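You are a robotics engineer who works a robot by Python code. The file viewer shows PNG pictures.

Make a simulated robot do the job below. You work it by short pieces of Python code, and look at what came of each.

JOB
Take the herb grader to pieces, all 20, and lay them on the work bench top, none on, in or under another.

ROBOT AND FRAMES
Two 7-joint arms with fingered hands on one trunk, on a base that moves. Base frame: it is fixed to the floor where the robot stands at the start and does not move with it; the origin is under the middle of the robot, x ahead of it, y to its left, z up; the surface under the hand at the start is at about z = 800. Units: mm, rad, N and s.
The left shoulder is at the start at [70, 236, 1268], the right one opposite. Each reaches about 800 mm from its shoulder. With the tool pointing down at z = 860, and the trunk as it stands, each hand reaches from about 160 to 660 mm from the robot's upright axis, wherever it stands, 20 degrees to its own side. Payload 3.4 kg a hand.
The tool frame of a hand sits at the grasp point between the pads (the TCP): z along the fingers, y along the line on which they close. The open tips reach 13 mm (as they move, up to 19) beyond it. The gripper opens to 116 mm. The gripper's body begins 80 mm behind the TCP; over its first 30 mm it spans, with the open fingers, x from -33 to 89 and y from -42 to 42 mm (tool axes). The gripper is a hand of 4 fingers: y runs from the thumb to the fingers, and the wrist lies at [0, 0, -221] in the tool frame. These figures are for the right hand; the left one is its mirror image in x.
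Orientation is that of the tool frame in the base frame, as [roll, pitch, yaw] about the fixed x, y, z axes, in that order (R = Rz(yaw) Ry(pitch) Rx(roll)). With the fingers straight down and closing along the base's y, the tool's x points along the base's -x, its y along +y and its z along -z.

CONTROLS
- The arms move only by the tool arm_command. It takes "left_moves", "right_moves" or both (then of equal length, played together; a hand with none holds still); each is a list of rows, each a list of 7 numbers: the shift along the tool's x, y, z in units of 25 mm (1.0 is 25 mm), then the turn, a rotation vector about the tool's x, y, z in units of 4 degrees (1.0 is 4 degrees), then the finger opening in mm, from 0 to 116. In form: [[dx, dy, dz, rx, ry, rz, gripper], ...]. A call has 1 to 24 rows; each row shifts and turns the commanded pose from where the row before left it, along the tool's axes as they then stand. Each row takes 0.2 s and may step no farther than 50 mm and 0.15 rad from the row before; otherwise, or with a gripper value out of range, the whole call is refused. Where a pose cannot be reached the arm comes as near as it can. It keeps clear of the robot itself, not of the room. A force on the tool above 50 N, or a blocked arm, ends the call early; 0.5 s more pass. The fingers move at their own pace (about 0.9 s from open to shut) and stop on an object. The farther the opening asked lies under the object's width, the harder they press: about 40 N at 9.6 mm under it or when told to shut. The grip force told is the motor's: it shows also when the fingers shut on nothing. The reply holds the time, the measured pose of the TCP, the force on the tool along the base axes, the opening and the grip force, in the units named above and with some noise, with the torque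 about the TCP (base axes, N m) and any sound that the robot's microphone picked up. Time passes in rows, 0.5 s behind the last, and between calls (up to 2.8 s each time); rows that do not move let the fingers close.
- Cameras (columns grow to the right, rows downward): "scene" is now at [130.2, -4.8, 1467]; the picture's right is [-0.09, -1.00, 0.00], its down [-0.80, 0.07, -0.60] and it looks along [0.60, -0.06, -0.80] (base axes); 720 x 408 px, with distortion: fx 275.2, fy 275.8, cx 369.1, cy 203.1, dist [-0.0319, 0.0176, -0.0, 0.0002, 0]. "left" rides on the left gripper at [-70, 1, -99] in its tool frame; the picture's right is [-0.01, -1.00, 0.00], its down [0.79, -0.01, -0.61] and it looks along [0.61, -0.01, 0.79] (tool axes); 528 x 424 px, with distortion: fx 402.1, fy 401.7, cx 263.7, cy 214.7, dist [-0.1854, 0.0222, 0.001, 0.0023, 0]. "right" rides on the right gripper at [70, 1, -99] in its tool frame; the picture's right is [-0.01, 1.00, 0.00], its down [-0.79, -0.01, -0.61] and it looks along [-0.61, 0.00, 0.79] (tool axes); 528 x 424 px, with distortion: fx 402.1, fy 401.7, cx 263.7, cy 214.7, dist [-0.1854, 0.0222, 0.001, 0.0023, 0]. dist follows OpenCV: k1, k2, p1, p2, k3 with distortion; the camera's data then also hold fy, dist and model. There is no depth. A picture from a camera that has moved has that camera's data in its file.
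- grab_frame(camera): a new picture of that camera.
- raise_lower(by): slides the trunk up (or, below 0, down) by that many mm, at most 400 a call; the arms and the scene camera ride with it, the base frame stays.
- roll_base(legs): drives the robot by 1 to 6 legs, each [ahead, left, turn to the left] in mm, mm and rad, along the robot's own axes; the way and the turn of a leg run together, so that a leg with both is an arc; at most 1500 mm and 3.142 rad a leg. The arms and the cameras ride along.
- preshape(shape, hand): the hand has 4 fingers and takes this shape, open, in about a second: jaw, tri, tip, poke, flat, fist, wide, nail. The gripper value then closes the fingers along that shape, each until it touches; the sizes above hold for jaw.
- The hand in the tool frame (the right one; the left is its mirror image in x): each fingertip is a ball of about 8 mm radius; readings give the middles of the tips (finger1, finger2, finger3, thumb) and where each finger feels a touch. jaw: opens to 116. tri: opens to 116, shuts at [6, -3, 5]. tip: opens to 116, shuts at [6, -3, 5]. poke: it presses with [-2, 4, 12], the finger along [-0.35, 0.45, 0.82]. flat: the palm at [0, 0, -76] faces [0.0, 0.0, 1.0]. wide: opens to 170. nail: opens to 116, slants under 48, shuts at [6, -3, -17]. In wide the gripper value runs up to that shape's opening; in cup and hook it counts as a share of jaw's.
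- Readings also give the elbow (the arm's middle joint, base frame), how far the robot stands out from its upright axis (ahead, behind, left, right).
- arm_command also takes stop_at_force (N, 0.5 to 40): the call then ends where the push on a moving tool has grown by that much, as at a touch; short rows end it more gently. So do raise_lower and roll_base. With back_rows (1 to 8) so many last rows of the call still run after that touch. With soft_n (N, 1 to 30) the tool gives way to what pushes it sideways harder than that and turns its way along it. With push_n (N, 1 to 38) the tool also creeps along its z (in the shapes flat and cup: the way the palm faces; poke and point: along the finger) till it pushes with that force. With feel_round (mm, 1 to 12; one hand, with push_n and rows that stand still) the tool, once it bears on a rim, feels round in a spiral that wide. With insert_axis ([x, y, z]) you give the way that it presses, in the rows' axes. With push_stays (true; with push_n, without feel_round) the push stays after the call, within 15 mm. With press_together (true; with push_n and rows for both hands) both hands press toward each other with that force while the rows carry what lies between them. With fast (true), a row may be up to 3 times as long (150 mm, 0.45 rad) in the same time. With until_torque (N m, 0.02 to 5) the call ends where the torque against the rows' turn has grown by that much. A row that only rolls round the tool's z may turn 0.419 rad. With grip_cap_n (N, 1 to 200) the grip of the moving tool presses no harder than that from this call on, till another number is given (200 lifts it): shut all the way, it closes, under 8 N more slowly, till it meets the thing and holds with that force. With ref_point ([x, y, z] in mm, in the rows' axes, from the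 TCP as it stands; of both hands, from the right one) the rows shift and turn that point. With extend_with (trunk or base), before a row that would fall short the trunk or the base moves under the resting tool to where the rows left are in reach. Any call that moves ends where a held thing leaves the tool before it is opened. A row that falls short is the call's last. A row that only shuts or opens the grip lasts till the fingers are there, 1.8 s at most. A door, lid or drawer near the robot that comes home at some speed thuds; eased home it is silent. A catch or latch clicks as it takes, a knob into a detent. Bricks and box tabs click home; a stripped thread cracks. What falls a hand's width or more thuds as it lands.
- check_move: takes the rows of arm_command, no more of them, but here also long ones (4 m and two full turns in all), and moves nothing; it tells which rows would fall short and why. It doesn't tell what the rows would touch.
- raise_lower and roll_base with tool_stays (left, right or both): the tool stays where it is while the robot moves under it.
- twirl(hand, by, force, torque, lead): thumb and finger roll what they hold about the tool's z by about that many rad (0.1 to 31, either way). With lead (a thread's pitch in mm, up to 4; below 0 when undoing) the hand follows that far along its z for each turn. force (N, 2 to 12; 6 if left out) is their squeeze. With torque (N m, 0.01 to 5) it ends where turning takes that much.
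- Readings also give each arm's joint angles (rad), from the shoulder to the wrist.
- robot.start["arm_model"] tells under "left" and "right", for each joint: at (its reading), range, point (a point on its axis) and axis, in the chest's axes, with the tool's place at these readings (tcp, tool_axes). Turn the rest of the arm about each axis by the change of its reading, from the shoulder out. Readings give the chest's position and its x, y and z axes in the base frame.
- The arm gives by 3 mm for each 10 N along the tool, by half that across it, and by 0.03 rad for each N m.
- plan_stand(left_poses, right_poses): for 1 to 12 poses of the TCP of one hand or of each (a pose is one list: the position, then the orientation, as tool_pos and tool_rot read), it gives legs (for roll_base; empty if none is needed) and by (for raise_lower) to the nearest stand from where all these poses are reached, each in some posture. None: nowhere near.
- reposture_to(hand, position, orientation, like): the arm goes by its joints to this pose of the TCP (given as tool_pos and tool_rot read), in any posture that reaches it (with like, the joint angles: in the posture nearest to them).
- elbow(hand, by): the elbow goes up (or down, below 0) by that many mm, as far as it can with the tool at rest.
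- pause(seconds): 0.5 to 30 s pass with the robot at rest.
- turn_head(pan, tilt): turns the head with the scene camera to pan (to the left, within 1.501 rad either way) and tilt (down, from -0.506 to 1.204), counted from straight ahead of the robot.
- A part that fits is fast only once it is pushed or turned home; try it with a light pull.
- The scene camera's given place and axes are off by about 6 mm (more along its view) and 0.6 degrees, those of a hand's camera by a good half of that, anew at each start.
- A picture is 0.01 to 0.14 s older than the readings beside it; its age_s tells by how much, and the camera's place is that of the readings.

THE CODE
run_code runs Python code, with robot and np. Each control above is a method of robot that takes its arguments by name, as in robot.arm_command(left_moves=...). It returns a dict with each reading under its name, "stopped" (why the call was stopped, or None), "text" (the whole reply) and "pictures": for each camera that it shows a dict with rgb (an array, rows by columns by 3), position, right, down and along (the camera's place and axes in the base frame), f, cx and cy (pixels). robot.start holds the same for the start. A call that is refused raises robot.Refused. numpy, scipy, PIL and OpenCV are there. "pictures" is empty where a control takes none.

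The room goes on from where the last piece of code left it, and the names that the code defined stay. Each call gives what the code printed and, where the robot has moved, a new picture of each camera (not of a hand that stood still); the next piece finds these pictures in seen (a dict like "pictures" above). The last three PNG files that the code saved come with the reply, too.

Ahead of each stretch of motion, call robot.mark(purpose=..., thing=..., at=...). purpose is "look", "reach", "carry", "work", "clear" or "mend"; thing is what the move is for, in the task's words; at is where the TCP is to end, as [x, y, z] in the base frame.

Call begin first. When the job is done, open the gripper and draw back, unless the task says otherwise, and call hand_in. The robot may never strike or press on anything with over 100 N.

Request:
begin()

```text
The code runs in /workdir/runs/start0.
clock: 0.0
left_tool_pos: [299.9, 368.4, 1346.9]
left_tool_rot: [-3.141, 0.001, -3.141]
left_wrist_force: [0.1, -0.2, 0.2]
left_moment: [0.0, -0.01, 0.01]
left_finger_gap: 115.7
left_grip_force: 0.0
left_shape: jaw
left_fingertips: [[-19.0, 66.4, 4.9], [18.7, 66.2, 4.7], [18.6, -65.2, 5.7], [-19.3, -65.7, 4.7]]
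left_joint angles: [0.349, 2.194, 0.279, 1.824, -0.768, 1.965, -1.171]
left_elbow: [37.8, 453.1, 1433.0]
right_tool_pos: [409.5, 50.9, 1340.0]
right_tool_rot: [-3.141, -0.001, -3.141]
right_wrist_force: [-0.4, -0.3, -0.1]
right_moment: [0.01, 0.0, 0.0]
right_finger_gap: 115.7
right_grip_force: 0.0
right_shape: jaw
right_fingertips: [[19.1, 66.0, 5.0], [-19.2, 65.8, 5.1], [-19.2, -65.3, 4.4], [18.8, -65.6, 5.1]]
right_joint angles: [2.142, -0.035, -1.333, 1.045, 2.0, -2.011, -0.325]
right_elbow: [296.0, -197.8, 1418.4]
trunk travel left (down, up): [-775.0, 165.0]
robot x, y, heading: [-2.9, -1.4, 0.004]
stands out: [454.0, 263.0, 531.0, 290.0]
chest position: [2.8, 1.5, 1268.1]
chest axes: [[1.0, 0.0, -0.0019], [0.0, 1.0, -0.0015], [0.0019, 0.0015, 1.0]]
head pan, tilt: [-0.091, 0.925]
at 0 s; pictures: scene, right, left
```

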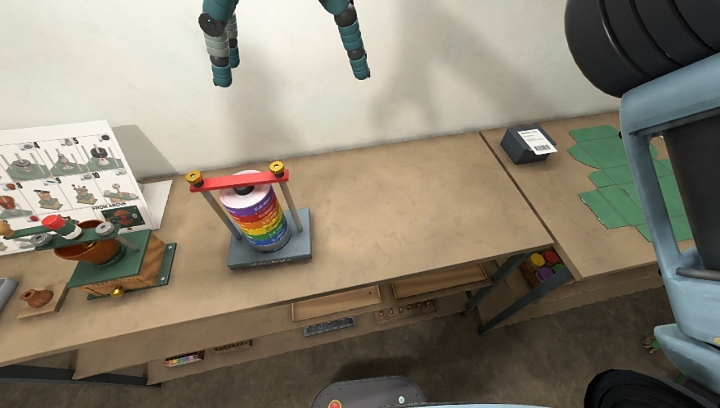

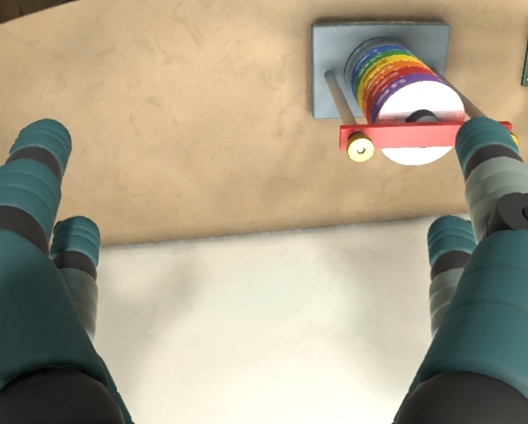

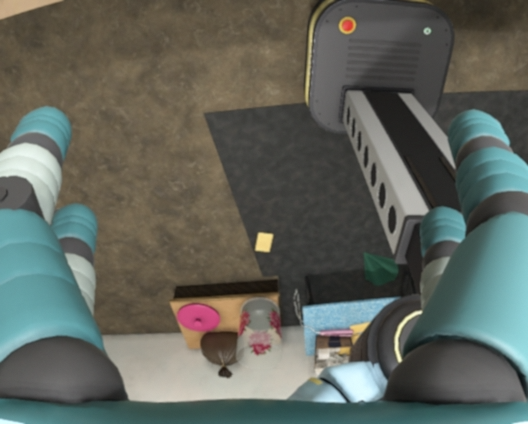

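```python
from PIL import Image
import cv2, os, json
print(robot.start.keys())
P=robot.start['pictures']
for k,v in P.items():
    print(k,{a:(b if a!='rgb' else b.shape) for a,b in v.items()})
def crop(p,box,s,name):
    im=Image.fromarray(p['rgb']).crop(box)
    im=im.resize((int(im.width*s),int(im.height*s)),Image.LANCZOS); im.save(name)
crop(P['scene'],(160,130,340,290),6,'a.png')
crop(P['scene'],(0,100,200,340),5,'b.png')
crop(P['right'],(290,0,528,190),5,'c.png')
print(robot.start['arm_model'])
print([m for m in dir(robot) if not m.startswith('_')])
```

```text
dict_keys(['stopped', 'text', 'clock', 'left_tool_pos', 'left_tool_rot', 'left_wrist_force', 'left_moment', 'left_finger_gap', 'left_grip_force', 'left_shape', 'left_fingertips', 'left_joint angles', 'left_elbow', 'right_tool_pos', 'right_tool_rot', 'right_wrist_force', 'right_moment', 'right_finger_gap', 'right_grip_force', 'right_shape', 'right_fingertips', 'right_joint angles', 'right_elbow', 'trunk travel left (down, up)', 'robot x, y, heading', 'stands out', 'chest position', 'chest axes', 'head pan, tilt', 'pictures', 'arm_model'])
scene {'position': array([ 130.2,   -4.8, 1467. ]), 'right': array([-0.0908, -0.9959,  0.0017]), 'down': array([-0.7965,  0.0716, -0.6004]), 'along': array([ 0.5978, -0.0559, -0.7997]), 'f': 275.2, 'cx': 369.1, 'cy': 203.1, 'fy': 275.8, 'dist': array([-0.0319,  0.0176, -0.    ,  0.0002,  0.    ]), 'model': 'radial', 'age_s': 0.029, 'rgb': (408, 720, 3)}
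right {'position': array([ 338.6,   50.6, 1437.4]), 'right': array([ 0.0092,  1.    , -0.0015]), 'down': array([ 0.7948, -0.0065,  0.6068]), 'along': array([ 0.6068, -0.0068, -0.7949]), 'f': 402.1, 'cx': 263.7, 'cy': 214.7, 'fy': 401.7, 'dist': array([-0.1854,  0.0222,  0.001 ,  0.0023,  0.    ]), 'model': 'radial', 'age_s': 0.053, 'rgb': (424, 528, 3)}
left {'position': array([ 369.1,  371.1, 1447.1]), 'right': array([ 0.0094, -1.    , -0.    ]), 'down': array([-0.7945, -0.0075,  0.6073]), 'along': array([-0.6072, -0.0058, -0.7945]), 'f': 402.1, 'cx': 263.7, 'cy': 214.7, 'fy': 401.7, 'dist': array([-0.1854,  0.0222,  0.001 ,  0.0023,  0.    ]), 'model': 'radial', 'age_s': 0.036, 'rgb': (424, 528, 3)}
{'left': {'at': [0.34854, 2.19301, 0.27995, 1.82335, -0.76742, 1.96489, -1.17129], 'range': [[-1.15192, 2.96706], [-0.40143, 2.56563], [-2.56563, 2.56563], [0.03491, 2.51327], [-2.86234, 2.86234], [-2.00713, 2.00713], [-3.00197, 3.00197]], 'point': [[67.6, 167.2, 0.5], [67.6, 234.1, 0.6], [51.1, 300.7, 45.6], [36.5, 451.5, 166.1], [119.3, 438.0, 222.8], [294.6, 363.8, 302.5], [294.8, 363.9, 247.5]], 'axis': [[0.0, -1.0, -0.0015], [0.9392, -0.0005, 0.3433], [0.2001, -0.8117, -0.5487], [0.5276, 0.5612, -0.6378], [-0.8494, 0.3596, -0.3863], [0.3884, 0.9215, 0.0037], [-0.0037, -0.0025, 1.0]], 'slides': [False, False, False, False, False, False, False], 'tcp': [295.5, 364.3, 81.1], 'tool_axes': [[-1.0, -0.0007, -0.0037], [-0.0007, 1.0, 0.0025], [0.0037, 0.0025, -1.0]]}, 'right': {'at': [2.14169, -0.03403, -1.3343, 1.0458, 2.00032, -2.00975, -0.32411], 'range': [[-1.15192, 2.96706], [-0.40143, 2.56563], [-2.56563, 2.56563], [0.03491, 2.51327], [-2.86234, 2.86234], [-2.00713, 2.00713], [-3.00197, 3.00197]], 'point': [[67.6, -171.1, 0.0], [67.6, -238.0, -0.1], [136.5, -235.3, 44.3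], [292.8, -201.1, 153.2], [343.8, -131.0, 205.6], [403.0, 45.9, 293.8], [403.2, 46.0, 238.8]], 'axis': [[0.0, -1.0, -0.0015], [0.542, 0.0013, -0.8404], [0.8399, 0.0333, 0.5417], [-0.5202, -0.2354, 0.821], [0.287, 0.8572, 0.4277], [0.9479, -0.3185, 0.0021], [0.0029, 0.0021, -1.0]], 'slides': [False, False, False, False, False, False, False], 'tcp': [403.6, 46.4, 72.4], 'tool_axes': [[-1.0, 0.0, -0.0029], [0.0, 1.0, 0.0021], [0.0029, 0.0021, -1.0]]}}
['Refused', 'start']
at 0 s; pictures: a.png, b.png, c.png
```

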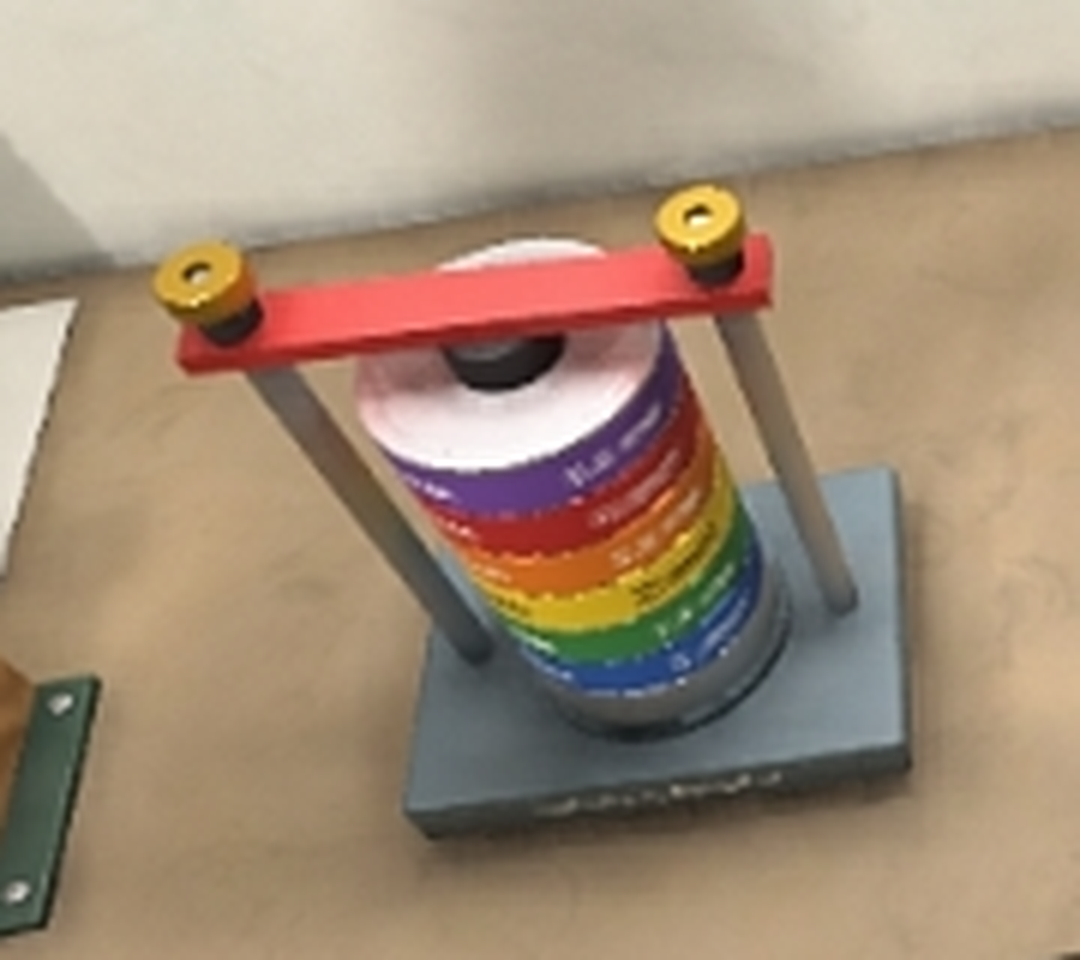

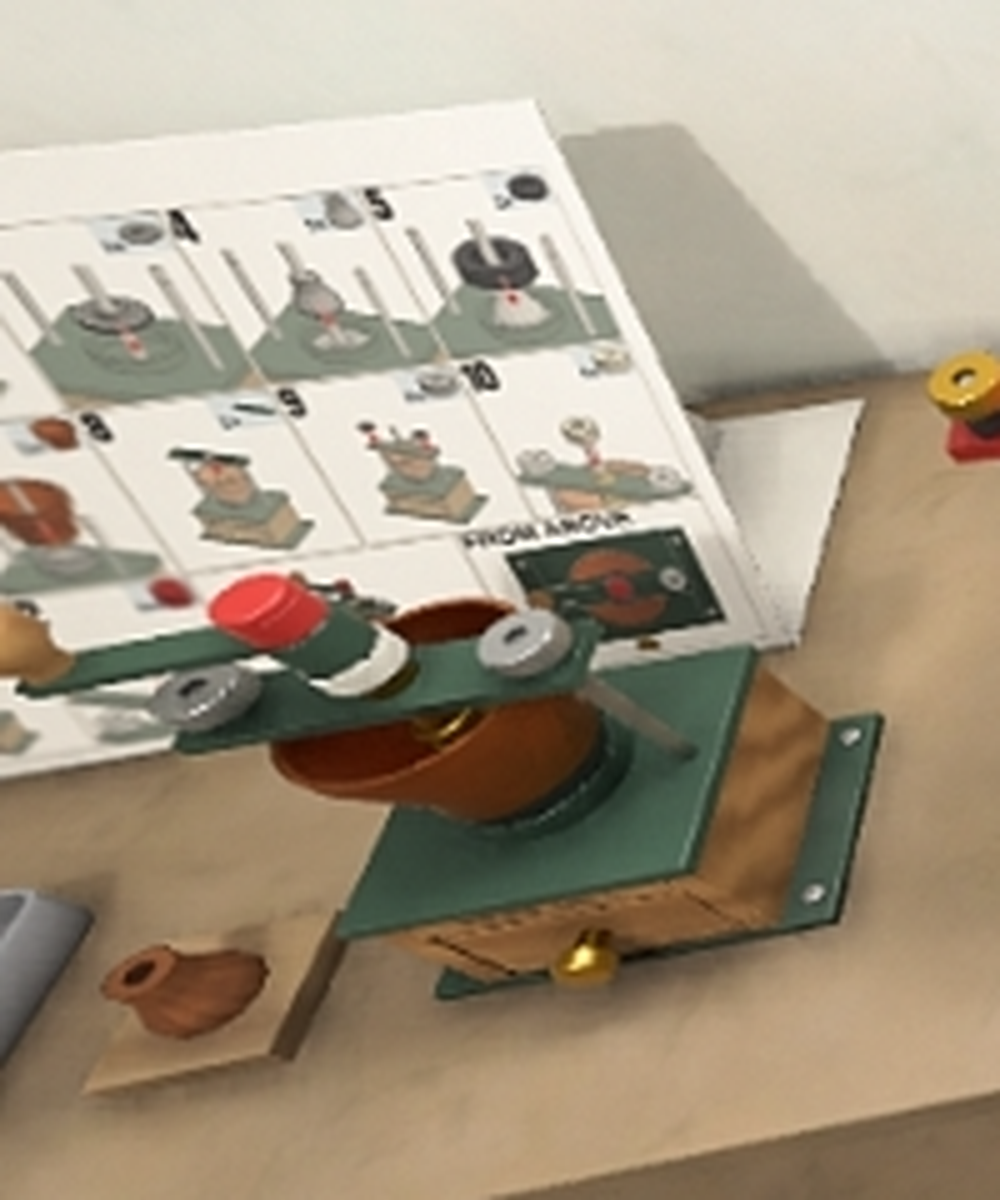

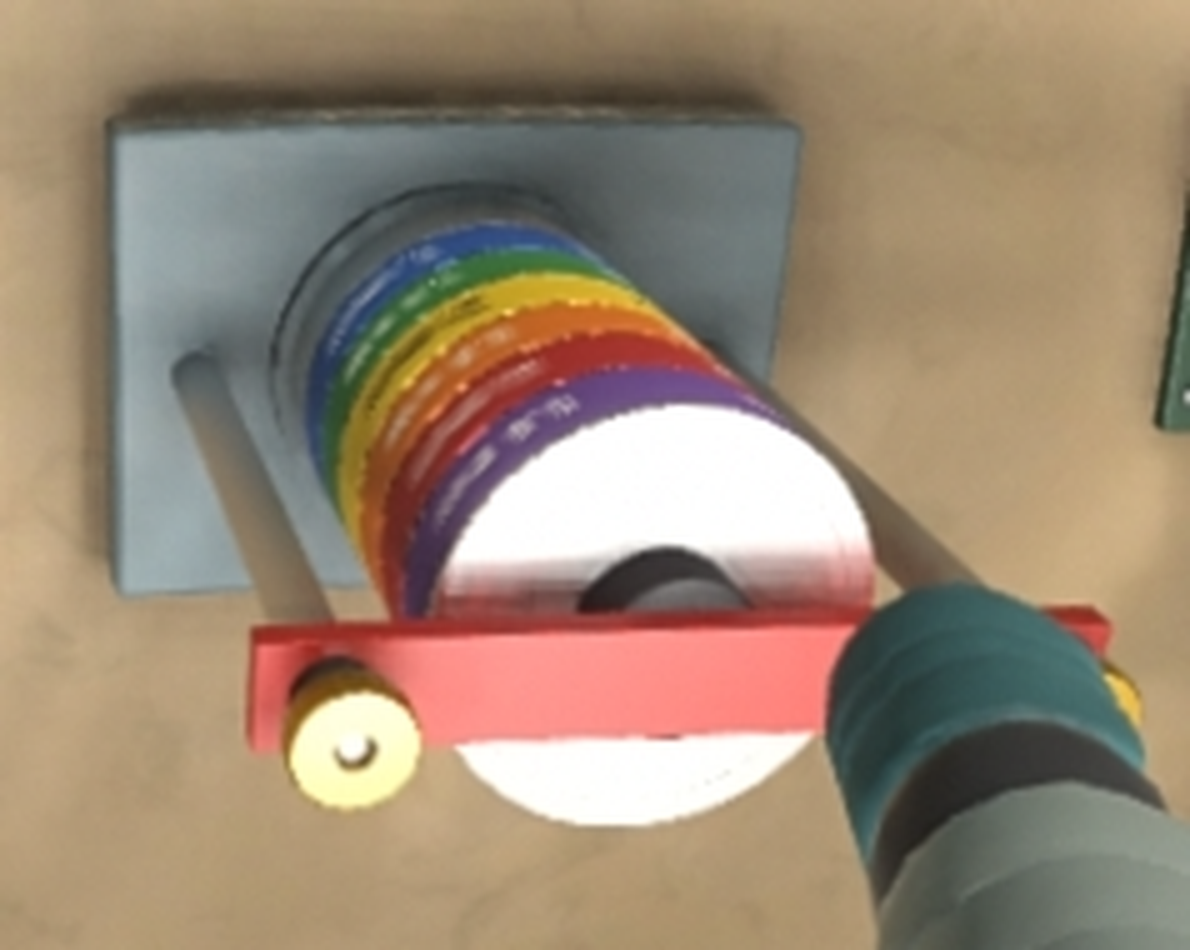

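```python
from scipy.spatial.transform import Rotation as Rot
np.set_printoptions(precision=1,suppress=True,linewidth=150)
def K(p): return np.array([[p['f'],0,p['cx']],[0,p['fy'],p['cy']],[0,0,1.]])
def ray(p,u,v):
    n=cv2.undistortPointsIter(np.array([[[u,v]]],float),K(p),np.array(p['dist'],float),None,None,(3,100,1e-9))[0,0]
    d=n[0]*np.array(p['right'])+n[1]*np.array(p['down'])+np.array(p['along'])
    return np.array(p['position'],float),d/np.linalg.norm(d)
def onz(p,u,v,z):
    o,d=ray(p,u,v); return o+d*(z-o[2])/d[2]
def proj(p,X):
    X=np.atleast_2d(np.array(X,float))-p['position']
    C=np.stack([X@p['right'],X@p['down'],X@p['along']],1)
    return cv2.projectPoints(C,np.zeros(3),np.zeros(3),K(p),np.array(p['dist'],float))[0][:,0]
def tri(*obs):
    A=np.zeros((3,3));b=np.zeros(3);R=[]
    for p,u,v in obs:
        o,d=ray(p,u,v);M=np.eye(3)-np.outer(d,d);A+=M;b+=M@o;R.append((o,M))
    X=np.linalg.solve(A,b); return X,[round(float(np.linalg.norm(M@(X-o))),1) for o,M in R]
S0,R0=P['scene'],P['right']
sa=lambda x,y:(S0,160+x/6-.5,130+y/6-.5)
rc=lambda x,y:(R0,290+x/5-.5,y/5-.5)
print('nut R',tri(sa(697,214),rc(352,748)))
print('base FR',tri(sa(908,733),rc(110,122)))
print('base BR',tri(sa(893,467),rc(115,595)))
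print('base FL',tri(sa(404,805),rc(803,126)))
print('rod R foot',tri(sa(840,605),rc(195,368)))
print('bar FR',tri(sa(773,283),rc(252,630)))
print('bar BR',tri(sa(768,235),rc(250,750)))
print('bar FL',tri(sa(178,355),rc(1110,625)))
for uv in [(0,366),(200,320),(552,243),(480,131),(172,179),(300,157),(720,270),(556,280),(168,243),(165,286),(172,181),(503,150)]:
    print(uv,onz(S0,*uv,800))
```

```text
nut R (array([ 529.6,  144.3, 1079.1]), [1.1, 1.1])
base FR (array([451.1, 111.6, 855.7]), [3.0, 3.0])
base BR (array([605.3, 125.6, 831.9]), [0.6, 0.6])
base FL (array([445. , 319.5, 840.1]), [2.2, 2.2])
rod R foot (array([528.2, 145.4, 835.7]), [0.7, 0.7])
bar FR (array([ 511.5,  123.2, 1062.8]), [2.6, 2.6])
bar BR (array([ 544.7,  128.9, 1052. ]), [1.3, 1.3])
bar FL (array([ 508.2,  320.4, 1052.5]), [2.0, 2.0])
(0, 366) [276.4 752.1 800. ]
(200, 320) [327. 370. 800.]
(552, 243) [ 446.5 -542.5  800. ]
(480, 131) [ 931.9 -502.7  800. ]
(172, 179) [785.  583.9 800. ]
(300, 157) [849.4 169.6 800. ]
(720, 270) [ 333.7 -932.1  800. ]
(556, 280) [ 344.2 -501.   800. ]
(168, 243) [541.6 514.3 800. ]
(165, 286) [417.2 479.8 800. ]
(172, 181) [776.  580.9 800. ]
(503, 150) [ 822.  -550.1  800. ]
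at 0 s; pictures: none, as the robot has not moved
```

```python
def brief(r,h='right'):
    print('t',r['clock'],'stop',r['stopped'],'pos',r[h+'_tool_pos'],'rot',np.round(r[h+'_tool_rot'],3).tolist(),'F',r[h+'_wrist_force'],'gap',r[h+'_finger_gap'],'gf',r[h+'_grip_force'])
robot.mark(purpose='reach',thing='herb grader',at=[429,294,1340])
r=robot.roll_base(legs=[[42,188,0.125]])
print(r['text'])
r=robot.turn_head(pan=-0.12,tilt=0.95)
last=r
```

```text
clock: 2.5
left_tool_pos: [282.0, 592.4, 1347.4]
left_tool_rot: [-3.141, -0.002, -3.014]
left_wrist_force: [0.3, 0.0, -0.5]
left_moment: [0.01, 0.0, 0.02]
left_finger_gap: 115.7
left_grip_force: 0.1
left_shape: jaw
left_fingertips: [[-19.0, 66.4, 4.9], [18.7, 66.2, 4.7], [18.6, -65.2, 5.7], [-19.3, -65.7, 4.7]]
left_joint angles: [0.347, 2.194, 0.281, 1.822, -0.766, 1.965, -1.171]
left_elbow: [8.8, 643.5, 1433.8]
right_tool_pos: [430.7, 290.6, 1339.7]
right_tool_rot: [3.141, -0.001, -3.012]
right_wrist_force: [0.7, 0.3, -0.1]
right_moment: [-0.01, -0.02, 0.01]
right_finger_gap: 115.7
right_grip_force: 0.0
right_shape: jaw
right_fingertips: [[19.1, 66.0, 5.0], [-19.2, 65.8, 5.1], [-19.2, -65.3, 4.4], [18.8, -65.6, 5.1]]
right_joint angles: [2.142, -0.033, -1.335, 1.045, 2.0, -2.011, -0.325]
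right_elbow: [351.5, 30.6, 1420.7]
trunk travel left (down, up): [-775.0, 165.0]
robot x, y, heading: [30.4, 189.9, 0.127]
stands out: [454.0, 263.0, 529.0, 291.0]
chest position: [31.9, 189.6, 1269.1]
chest axes: [[0.992, 0.1266, -0.0018], [-0.1266, 0.992, -0.0004], [0.0017, 0.0007, 1.0]]
head pan, tilt: [-0.091, 0.925]
at 4 s; pictures: scene, right, left
```

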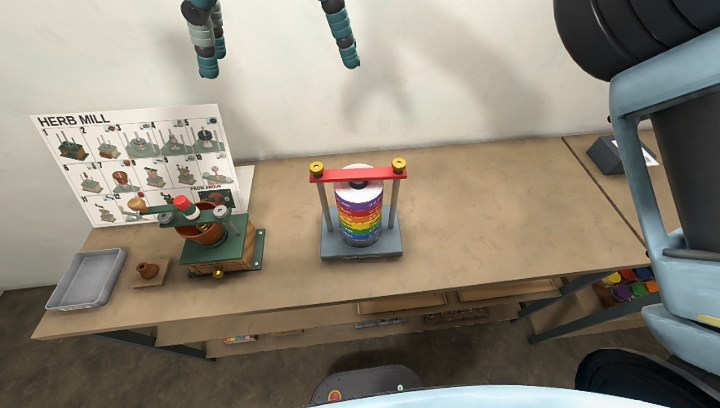

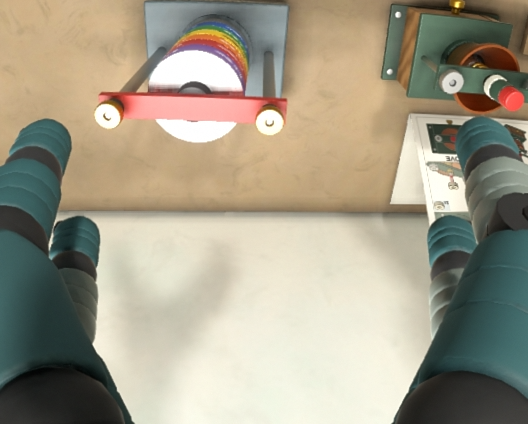

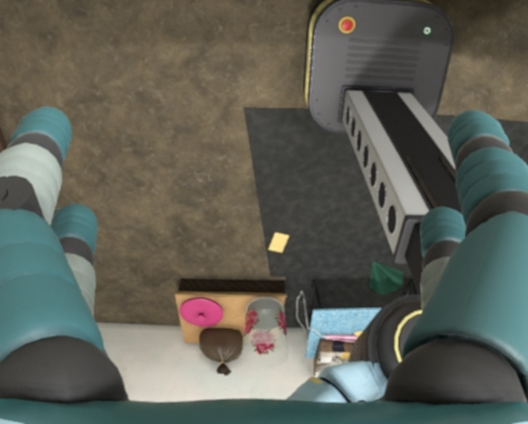

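```python
def grab(cam,n=4):
    ps=[robot.grab_frame(camera=cam)['pictures'][cam] for _ in range(n)]
    p=dict(ps[-1]); p['rgb']=np.mean([q['rgb'].astype(float) for q in ps],0).round().astype(np.uint8)
    for k in ['position','right','down','along']: p[k]=np.mean([q[k] for q in ps],0)
    return p
S1=grab('scene');R1=grab('right')
crop(S1,(295,145,425,275),8,'a.png')
crop(R1,(80,0,310,150),5,'b.png')
print(S1['position'],R1['position'])
```

```text
[ 158.8  199.5 1465. ] [ 361.3  283.4 1439. ]
at 4 s; pictures: a.png, b.png
```

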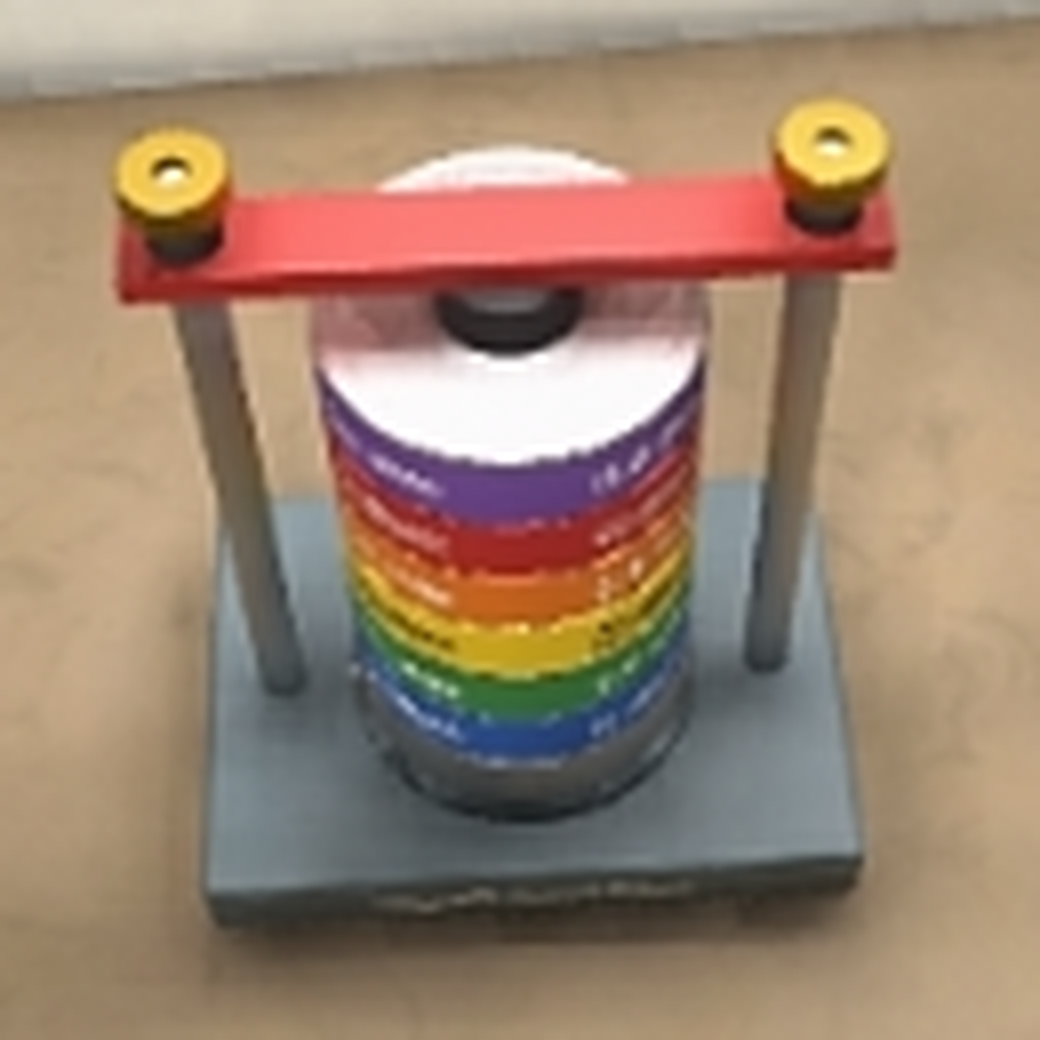

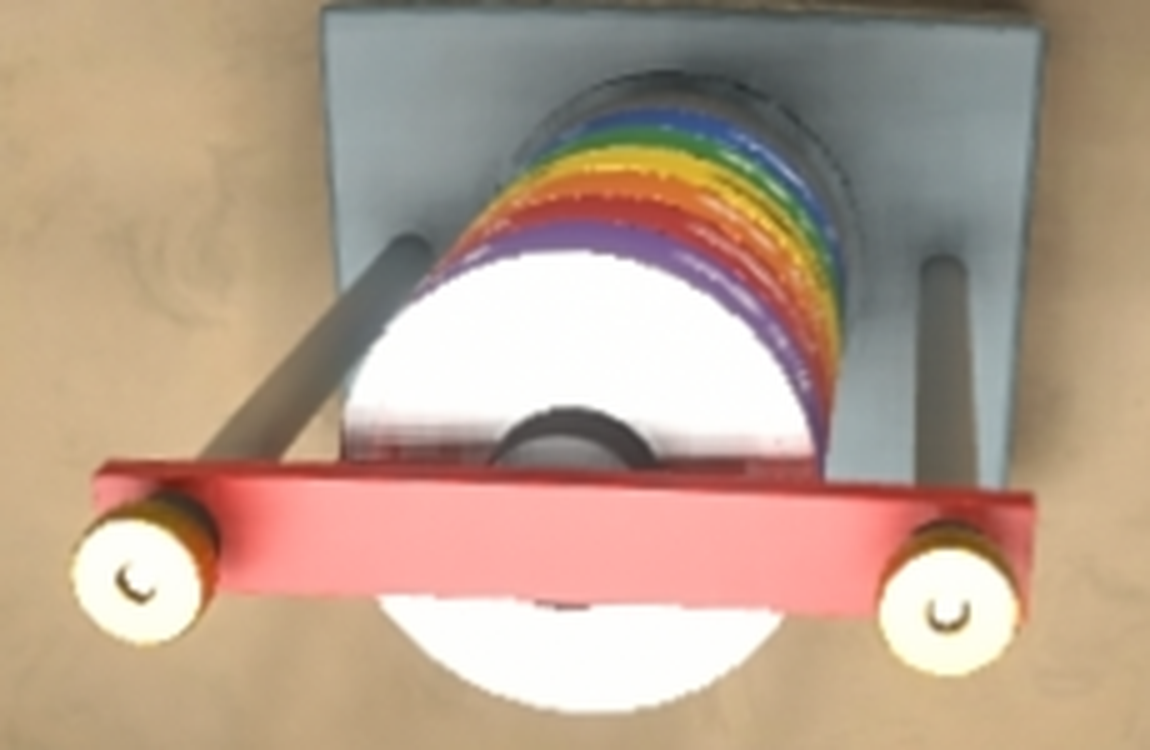

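```python
s1=lambda x,y:(S1,295+x/8-.5,145+y/8-.5)
r1=lambda x,y:(R1,80+x/5-.5,y/5-.5)
def T3(n,*o):
    X,e=tri(*o); print(n,X,e); return X
T3('nutR',sa(697,214),rc(352,748),s1(831,141),r1(135,580))
T3('nutR rr',rc(352,748),r1(135,580))
T3('nutR ss',sa(697,214),s1(831,141))
T3('nutL',sa(198,275),s1(171,171),r1(948,611))
T3('nutL ss',sa(198,275),s1(171,171))
T3('baseFR',sa(908,733),rc(110,122),s1(862,852),r1(323,10))
T3('baseFL',sa(404,805),rc(803,126),s1(204,890),r1(1045,30))
T3('baseFR rr',rc(110,122),r1(323,10))
T3('baseFL rr',rc(803,126),r1(1045,30))
T3('baseFR bottom',sa(910,768),s1(856,886))
T3('baseFL bottom',sa(425,838),s1(215,926))
T3('rodR foot',sa(840,603),rc(195,370),s1(765,660),r1(410,252))
T3('rodL foot',sa(473,652),s1(284,683),r1(942,272))
T3('barFR',sa(773,283),rc(252,645),s1(897,243),r1(93,478))
T3('barFL',sa(178,355),rc(1112,625),s1(115,280),r1(1036,508))
T3('barFR rr',rc(252,645),r1(93,478))
T3('barFL rr',rc(1112,625),r1(1036,508))
T3('bench front/wall corner',(S0,480,131),(S1,562,137))
T3('bench front right corner',(S0,552,243),(S1,640,257)) 
T3('mill foot FR',(S0,167.5,284.5),(S1,261,269))
T3('mill foot BR',(S0,176.5,242.5),(S1,265.5,228.5),(R1,382,79))
```

```text
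nutR [ 530.8  145.  1077.5] [1.3, 1.0, 0.8, 1.0]
nutR rr [ 530.3  145.8 1077.3] [0.1, 0.1]
nutR ss [ 532.9  144.4 1076.1] [0.1, 0.1]
nutL [ 523.5  305.6 1073.2] [0.4, 1.8, 1.6]
nutL ss [ 520.6  303.2 1076.6] [0.7, 0.7]
baseFR [459.3 116.8 833.1] [5.7, 4.4, 1.9, 3.9]
baseFL [447.1 324.  832. ] [3.4, 1.7, 1.7, 3.3]
baseFR rr [458.3 118.1 822.6] [1.4, 1.4]
baseFL rr [446.4 327.2 828.7] [0.4, 0.4]
baseFR bottom [461.4 116.3 806.4] [0.7, 0.7]
baseFL bottom [446.7 322.7 805.3] [0.5, 0.5]
rodR foot [529.2 146.  834.5] [1.2, 0.4, 1.2, 1.9]
rodL foot [519.5 305.3 834. ] [0.2, 1.8, 1.7]
barFR [ 521.2  126.8 1051.1] [3.0, 2.0, 1.1, 1.9]
barFL [ 508.6  321.4 1051.3] [2.2, 2.2, 1.9, 2.0]
barFR rr [ 520.   128.5 1050.9] [0.0, 0.0]
barFL rr [ 507.8  323.1 1052.6] [0.5, 0.5]
bench front/wall corner [ 948.6 -513.3  785.5] [0.4, 0.4]
bench front right corner [ 513.4 -646.8  674.1] [6.5, 6.5]
mill foot FR [422.4 475.2 799.8] [1.6, 1.6]
mill foot BR [546.2 497.2 792. ] [0.1, 3.7, 3.7]
at 4 s; pictures: none, as the robot has not moved
```

```python
from scipy.spatial.transform import Slerp
D0=np.diag([-1.,1,-1])
def Ry(deg): return Rot.from_euler('z',deg,degrees=True).as_matrix()@D0
def pose(r=None,h='right'):
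    r=r or last
    return np.array(r[h+'_tool_pos'],float),Rot.from_euler('xyz',r[h+'_tool_rot']).as_matrix()
def rpy(R): return Rot.from_matrix(R).as_euler('xyz').tolist()
GRIP={'right':116,'left':116}
def plan(wps,h='right',v=42,w=0.135,rad=30,start=None,g0=None):
    p0,R0_=start or pose(h=h)
    Ps=[p0];Rs=[R0_];Gs=[GRIP[h] if g0 is None else g0]
    for wp in wps:
        p,R,g=(list(wp)+[None,None])[:3]
        Ps.append(Ps[-1] if p is None else np.array(p,float))
        Rs.append(Rs[-1] if R is None else (Ry(R) if np.isscalar(R) else R)); Gs.append(Gs[-1] if g is None else g)
    Ps=np.array(Ps);RR=Rot.from_matrix(np.array(Rs))
    L=np.linalg.norm(np.diff(Ps,axis=0),axis=1);A=(RR[:-1].inv()*RR[1:]).magnitude()
    d=np.maximum(np.maximum(L/v,A/w),1e-3);s=np.r_[0,np.cumsum(d)]
    sl=Slerp(s,RR)
    def lin(t): return np.array([np.interp(t,s,Ps[:,k]) for k in range(3)])
    def at(t):
        for i in range(1,len(Ps)-1):
            a=min(rad/max(L[i-1],1e-6),.5)*d[i-1];b=min(rad/max(L[i],1e-6),.5)*d[i]
            if rad>0 and s[i]-a<t<s[i]+b:
                u=.5*(t-s[i]+a)/a if t<s[i] else .5+.5*(t-s[i])/b
                return (1-u)**2*lin(s[i]-a)+2*u*(1-u)*Ps[i]+u*u*lin(s[i]+b)
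        return lin(t)
    T=s[-1]
    if T<1.5: wt=np.ones(max(1,int(np.ceil(T))))
    else:
        n=max(0,int(np.ceil(T-1.7))); wt=np.r_[.55,np.ones(n),.75,.4]
    ts=np.minimum(np.cumsum(wt)/wt.sum()*T,T)
    rows=[];p=p0;R=R0_
    for t in ts:
        q=at(t);Q=sl(t).as_matrix()
        rows.append([float(x) for x in (*(R.T@(q-p)/25),*(Rot.from_matrix(R.T@Q).as_rotvec()/np.radians(4)),np.interp(t,s,Gs))]);p,R=q,Q
    return rows
def run(rows,h='right',show=True,**kw):
    global last
    for i in range(0,len(rows),24):
        r=robot.arm_command(**{h+'_moves':rows[i:i+24]},**kw); last=r; GRIP[h]=rows[i:i+24][-1][6]
        if show: brief(r,h)
        ex=[l for l in r['text'].split('\n') if not any(l.startswith(k) for k in ('clock','left_','right_','trunk','robot x','stands','chest','head'))]
        if ex: print('  >>',ex)
        if r['stopped']: break
    return r
def go(wps,h='right',v=42,w=0.135,rad=30,**kw): return run(plan(wps,h,v,w,rad),h,**kw)
def chk(wps,h='right',start=None):
    p,R=start or pose(h=h);rows=[]
    for q,Q in wps:
        Q=Ry(Q) if np.isscalar(Q) else Q;q=np.array(q,float)
        rows.append([float(x) for x in (*(R.T@(q-p)/25),*(Rot.from_matrix(R.T@Q).as_rotvec()/np.radians(4)),50)]);p,R=q,Q
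    r=robot.check_move(**{h+'_moves':rows}); print(r['text'])
chk([((521,305,1140),10),((521,305,1075),10),((521,305,1130),10),((530,60,1120),10),((440,60,810),10)])
chk([((526,225,1140),93),((526,225,1045),93),((526,225,1120),93),((600,0,1120),93),((650,0,810),93),((650,-200,810),93),((600,-350,810),93),((450,-350,810),93)])
chk([((526,225,1140),-87),((526,225,1045),-87),((526,225,850),-87),((526,225,1120),-87),((600,0,1120),-87),((650,0,810),-87),((650,-200,810),-87),((600,-350,810),-87),((450,-350,810),-87)])
# lid circle
for z in (1015,1025,1030):
    pts=np.array([onz(*r1(*q),z)[:2] for q in [(345,420),(575,250),(825,470),(590,713),(380,597),(783,607),(400,315),(740,310)]])
    A=np.c_[2*pts,np.ones(len(pts))];c=np.linalg.lstsq(A,(pts**2).sum(1),rcond=None)[0];print(z,c[:2],2*np.sqrt(c[2]+c[:2]@c[:2]))
print(np.linalg.norm(onz(*r1(878,610),1076)-onz(*r1(1018,612),1076)))
```

```text
every row is in reach
right fingertips at the last pose, as now bent (base frame): [[407.0, 120.0, 805.0], [444.0, 126.0, 805.0], [467.0, -4.0, 805.0], [429.0, -10.0, 805.0]]
right hand would fall short: row 6, 7, 8 (row 6: joint 7 at its end (1 is at the shoulder); short by 100.0 mm and 0.0 rad; another posture of the arm reaches the last pose; with extend_with the robot looks for a place from which the rows are in reach)
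right fingertips at the last pose, as now bent (base frame): [[380.0, -374.0, 805.0], [379.0, -336.0, 805.0], [510.0, -330.0, 805.0], [512.0, -368.0, 805.0]]
right hand would fall short: row 7, 8, 9 (row 7: the arm is stretched; short by 43.0 mm and 0.0 rad; another posture of the arm reaches the last pose; with extend_with the robot looks for a place from which the rows are in reach)
right fingertips at the last pose, as now bent (base frame): [[510.0, -330.0, 805.0], [512.0, -368.0, 805.0], [380.0, -374.0, 805.0], [379.0, -336.0, 805.0]]
1015 [528.8 226.1] 108.52742289361724
1025 [524.9 227.4] 105.96781386310573
1030 [522.9 228.1] 104.68800934785419
27.246723173058648
at 4 s; pictures: scene
```

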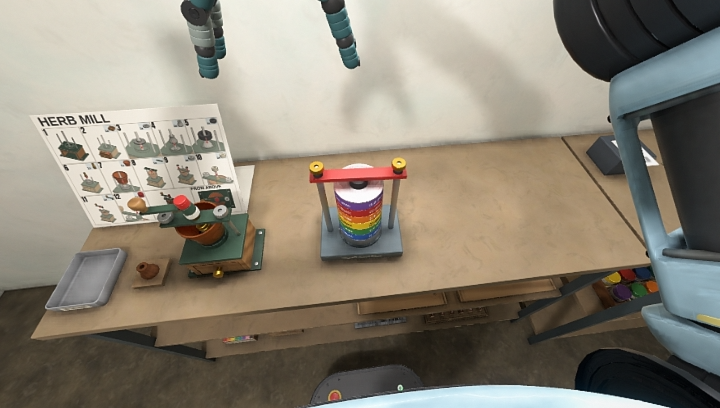

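```python
robot.mark(purpose='reach',thing='left nut',at=[521,305,1075])
last=robot.preshape(shape='tip',hand='right'); print(last['right_fingertips'],last['right_finger_gap'])
r=go([((524,306,1125),5,56)])
print(r['right_fingertips'],r['right_joint angles'])
R2=grab('right');S2=grab('scene')
crop(R2,(130,100,400,380),4,'a.png')
crop(S2,(260,60,440,240),6,'b.png')
```

```text
[[19.1, 66.0, 5.0], [-19.2, 65.8, 5.1], [-19.2, -65.3, 4.4], [18.8, -65.6, 5.1]] 115.7
t 7.3 stop None pos [521.4, 303.5, 1125.6] rot [3.139, 0.0, -3.056] F [0.2, 0.2, -1.1] gap 55.5 gf 0.1
  >> ["right joints allow a turn about the tool's z of: [3.665, -2.443]"]
[[19.1, 36.1, 4.9], [-18.9, 35.8, 4.5], [-18.8, -36.1, 4.7], [18.8, -36.3, 5.1]] [1.834, 0.003, -1.693, 1.114, 1.859, -1.576, -0.433]
at 7 s; pictures: scene, right, a.png, b.png
```

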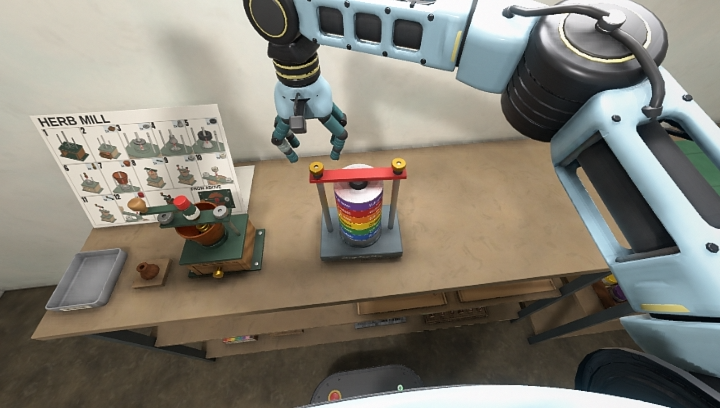

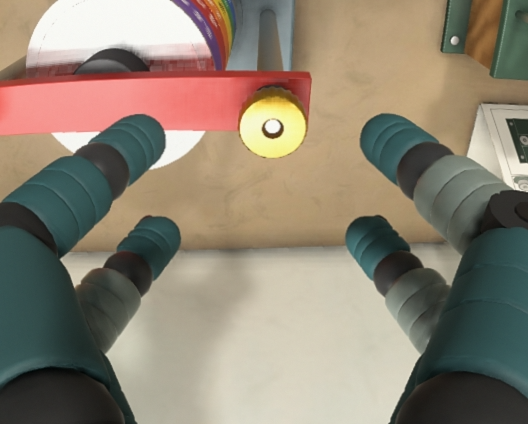

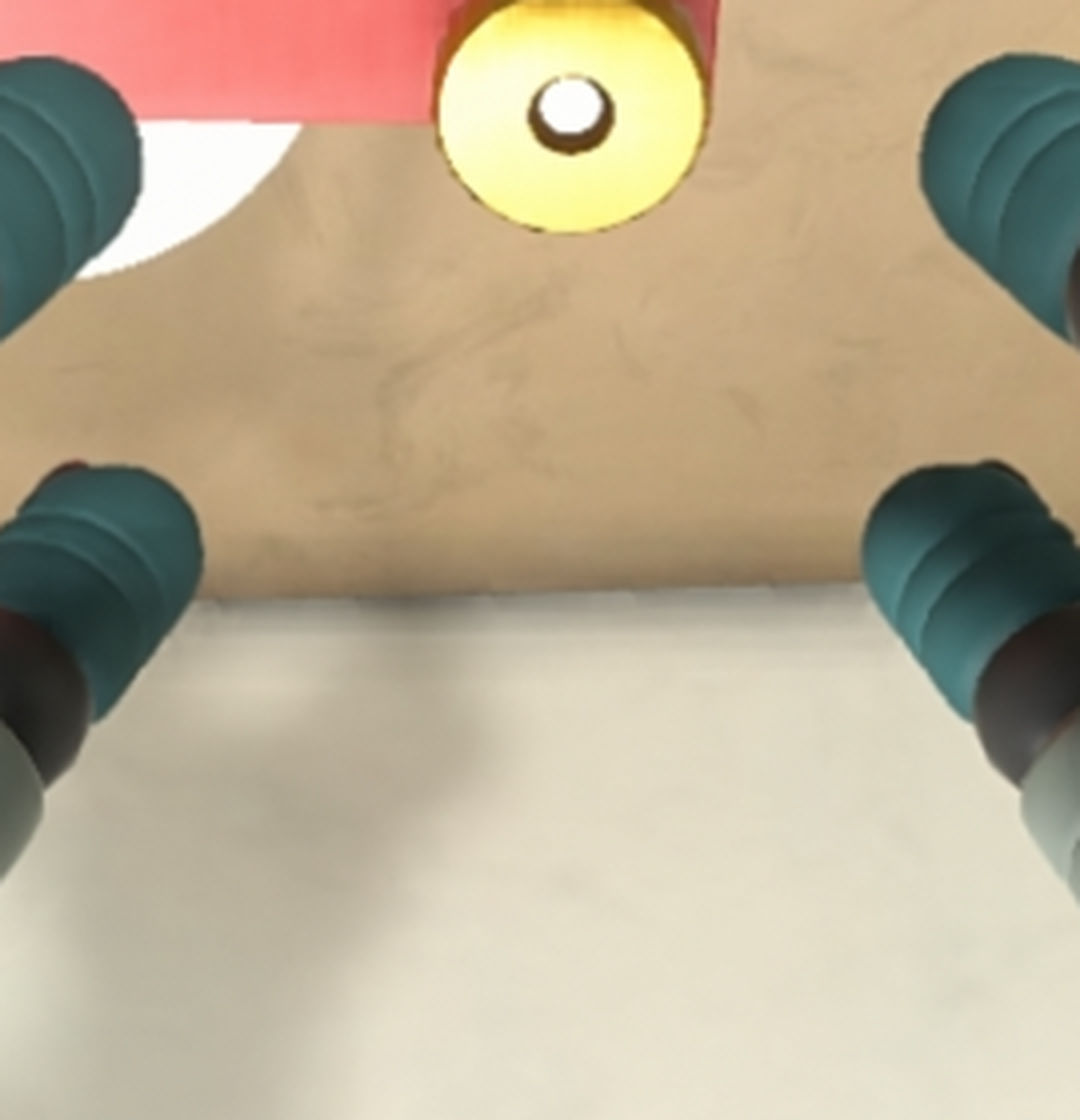

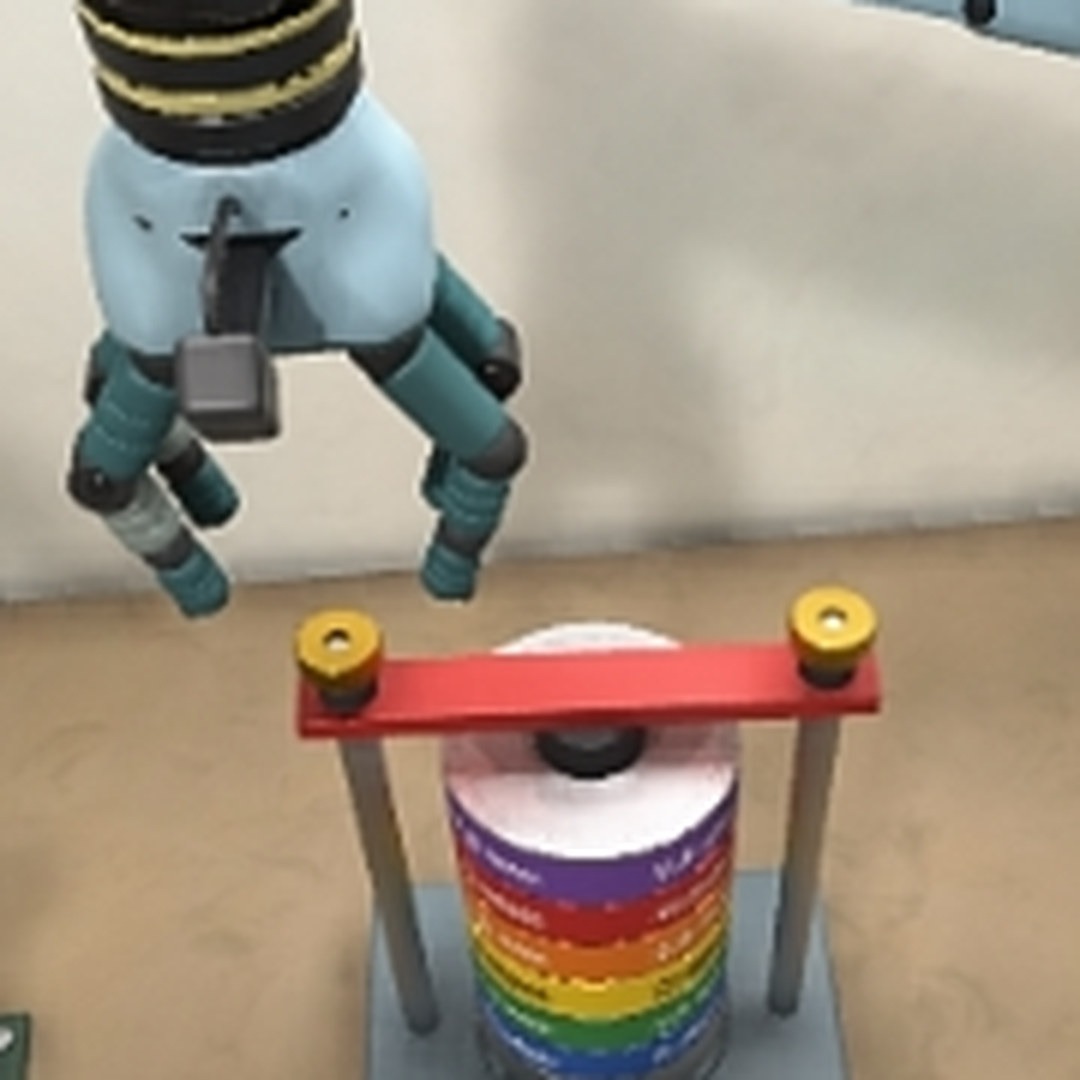

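```python
print(last['text'])
from PIL import ImageDraw
def overlay(p,box,s,name,pts=(),curves=()):
    im=Image.fromarray(p['rgb']).crop(box);im=im.resize((int(im.width*s),int(im.height*s)),Image.LANCZOS);d=ImageDraw.Draw(im)
    f=lambda uv:((uv[0]+.5-box[0])*s,(uv[1]+.5-box[1])*s)
    for X in pts:
        x,y=f(proj(p,X)[0]);d.line([x-6,y,x+6,y],fill='red');d.line([x,y-6,x,y+6],fill='red')
    for C in curves: d.line([f(q) for q in proj(p,C)],fill=(0,255,255))
    im.save(name)
def circ(c,rad,n=None):
    t=np.linspace(0,2*np.pi,49);a,b=np.eye(3)[:2]
    if n is not None:
        n=n/np.linalg.norm(n);a=np.cross(n,[0.1,0.2,1]);a/=np.linalg.norm(a);b=np.cross(n,a)
    return np.array(c)+rad*(np.outer(np.cos(t),a)+np.outer(np.sin(t),b))
p,R=pose()
tips=[p+R@np.array(t) for t in last['right_fingertips']]
X,e=tri((R2,272.4,127.6),r1(948,611),s1(171,171),sa(198,275));print(X,e)
X,e=tri((R2,272.4,127.6),r1(948,611));print(X,e)
for z in (1073,1076,1079):print(onz(R2,272.4,127.6,z),np.linalg.norm(onz(R2,130+440/4-.5,127.6,z)-onz(R2,130+706/4-.5,127.6,z)))
overlay(R2,(90,60,450,300),3.5,'a.png',tips,[circ(t,8,t-R2['position']) for t in tips]+[circ((521.5,304.8,1076),14),circ((521.5,304.8,1064),14)])
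```

```text
clock: 7.3
left_tool_pos: [281.9, 592.2, 1347.0]
left_tool_rot: [-3.139, -0.002, -3.014]
left_wrist_force: [-0.1, 1.0, 0.1]
left_moment: [0.01, 0.0, 0.02]
left_finger_gap: 115.7
left_grip_force: 0.1
left_shape: jaw
left_fingertips: [[-19.0, 66.4, 4.9], [18.7, 66.2, 4.7], [18.6, -65.2, 5.7], [-19.3, -65.7, 4.7]]
left_joint angles: [0.351, 2.19, 0.278, 1.826, -0.768, 1.965, -1.171]
left_elbow: [8.8, 643.5, 1433.8]
right_tool_pos: [521.4, 303.5, 1125.6]
right_tool_rot: [3.139, 0.0, -3.056]
right_wrist_force: [0.2, 0.2, -1.1]
right_moment: [-0.04, 0.02, 0.0]
right_finger_gap: 55.5
right_grip_force: 0.1
right_shape: tip
right_fingertips: [[19.1, 36.1, 4.9], [-18.9, 35.8, 4.5], [-18.8, -36.1, 4.7], [18.8, -36.3, 5.1]]
right_joint angles: [1.834, 0.003, -1.693, 1.114, 1.859, -1.576, -0.433]
right_elbow: [387.5, 22.9, 1337.5]
right joints allow a turn about the tool's z of: [3.665, -2.443]
trunk travel left (down, up): [-775.0, 165.0]
robot x, y, heading: [30.4, 189.9, 0.127]
stands out: [549.0, 263.0, 531.0, 288.0]
chest position: [33.3, 192.8, 1269.8]
chest axes: [[0.9919, 0.1267, -0.0022], [-0.1267, 0.9919, -0.0014], [0.002, 0.0017, 1.0]]
head pan, tilt: [-0.12, 0.951]
[ 524.   306.3 1072.4] [1.3, 1.1, 2.4, 0.2]
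[ 515.8  306.3 1089.4] [0.3, 0.3]
[ 523.4  307.6 1073. ] 27.548638207097785
[ 522.   307.4 1076. ] 27.00811554770413
[ 520.6  307.2 1079. ] 26.467592888310413
at 7 s; pictures: a.png
```

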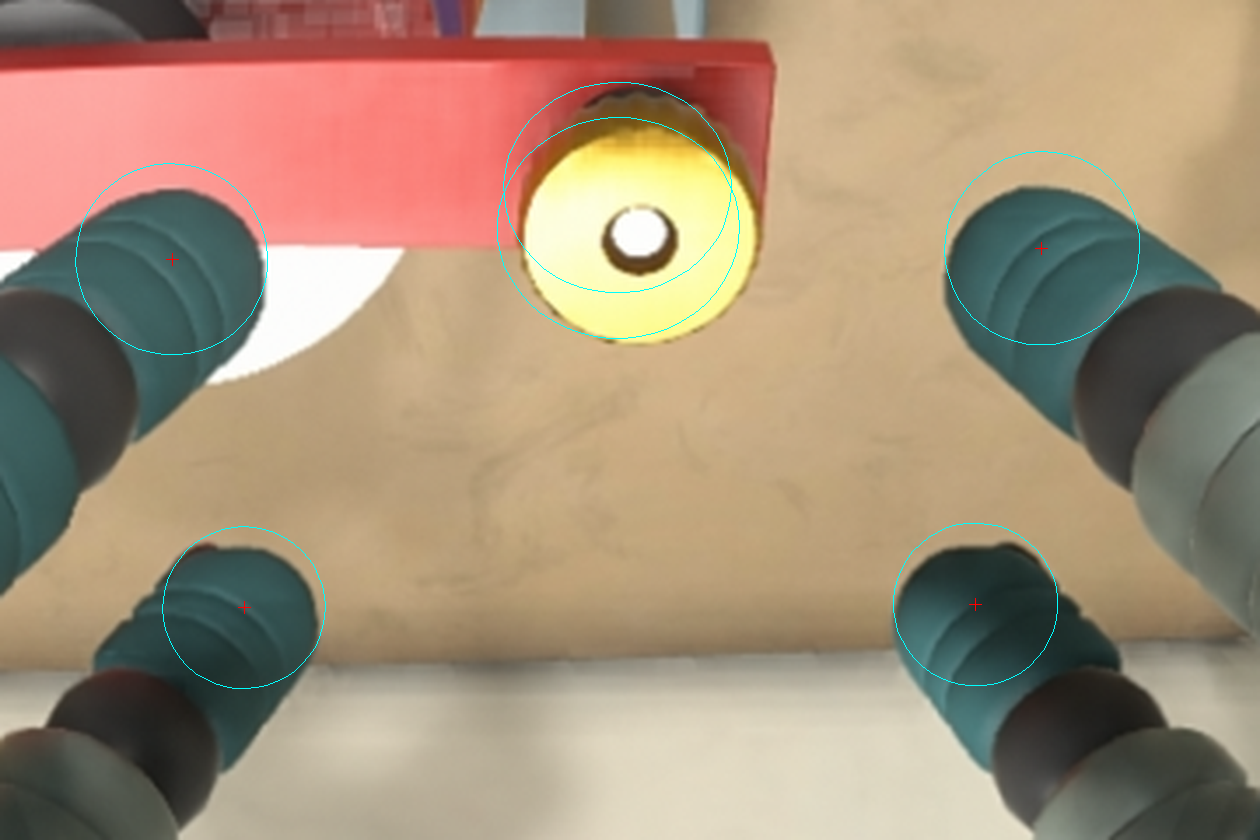

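```python
r=go([((521,307.4,1074.5),5,38)],v=20)
print(r['right_fingertips'])
R3=grab('right');S3=grab('scene')
p,R=pose();tips=[p+R@np.array(t) for t in last['right_fingertips']]
overlay(R3,(110,70,420,320),4,'a.png',tips,[circ(t,8,t-R3['position']) for t in tips]+[circ((521,307.4,1075),14),circ((521,307.4,1063),14)])
crop(S3,(270,110,370,210),10,'b.png')
print(R.T@(R3['position']-p))
```

```text
t 8.5 stop None pos [521.7, 307.5, 1074.1] rot [-3.14, -0.003, -3.056] F [0.2, -1.2, 0.2] gap 37.2 gf 0.0
  >> ["right joints allow a turn about the tool's z of: [3.491, -2.443]"]
[[19.0, 26.8, 5.0], [-19.2, 25.9, 4.8], [-18.4, -25.6, 5.2], [19.1, -26.6, 5.2]]
[  70.7    0.4 -100.2]
at 9 s; pictures: scene, right, a.png, b.png
```

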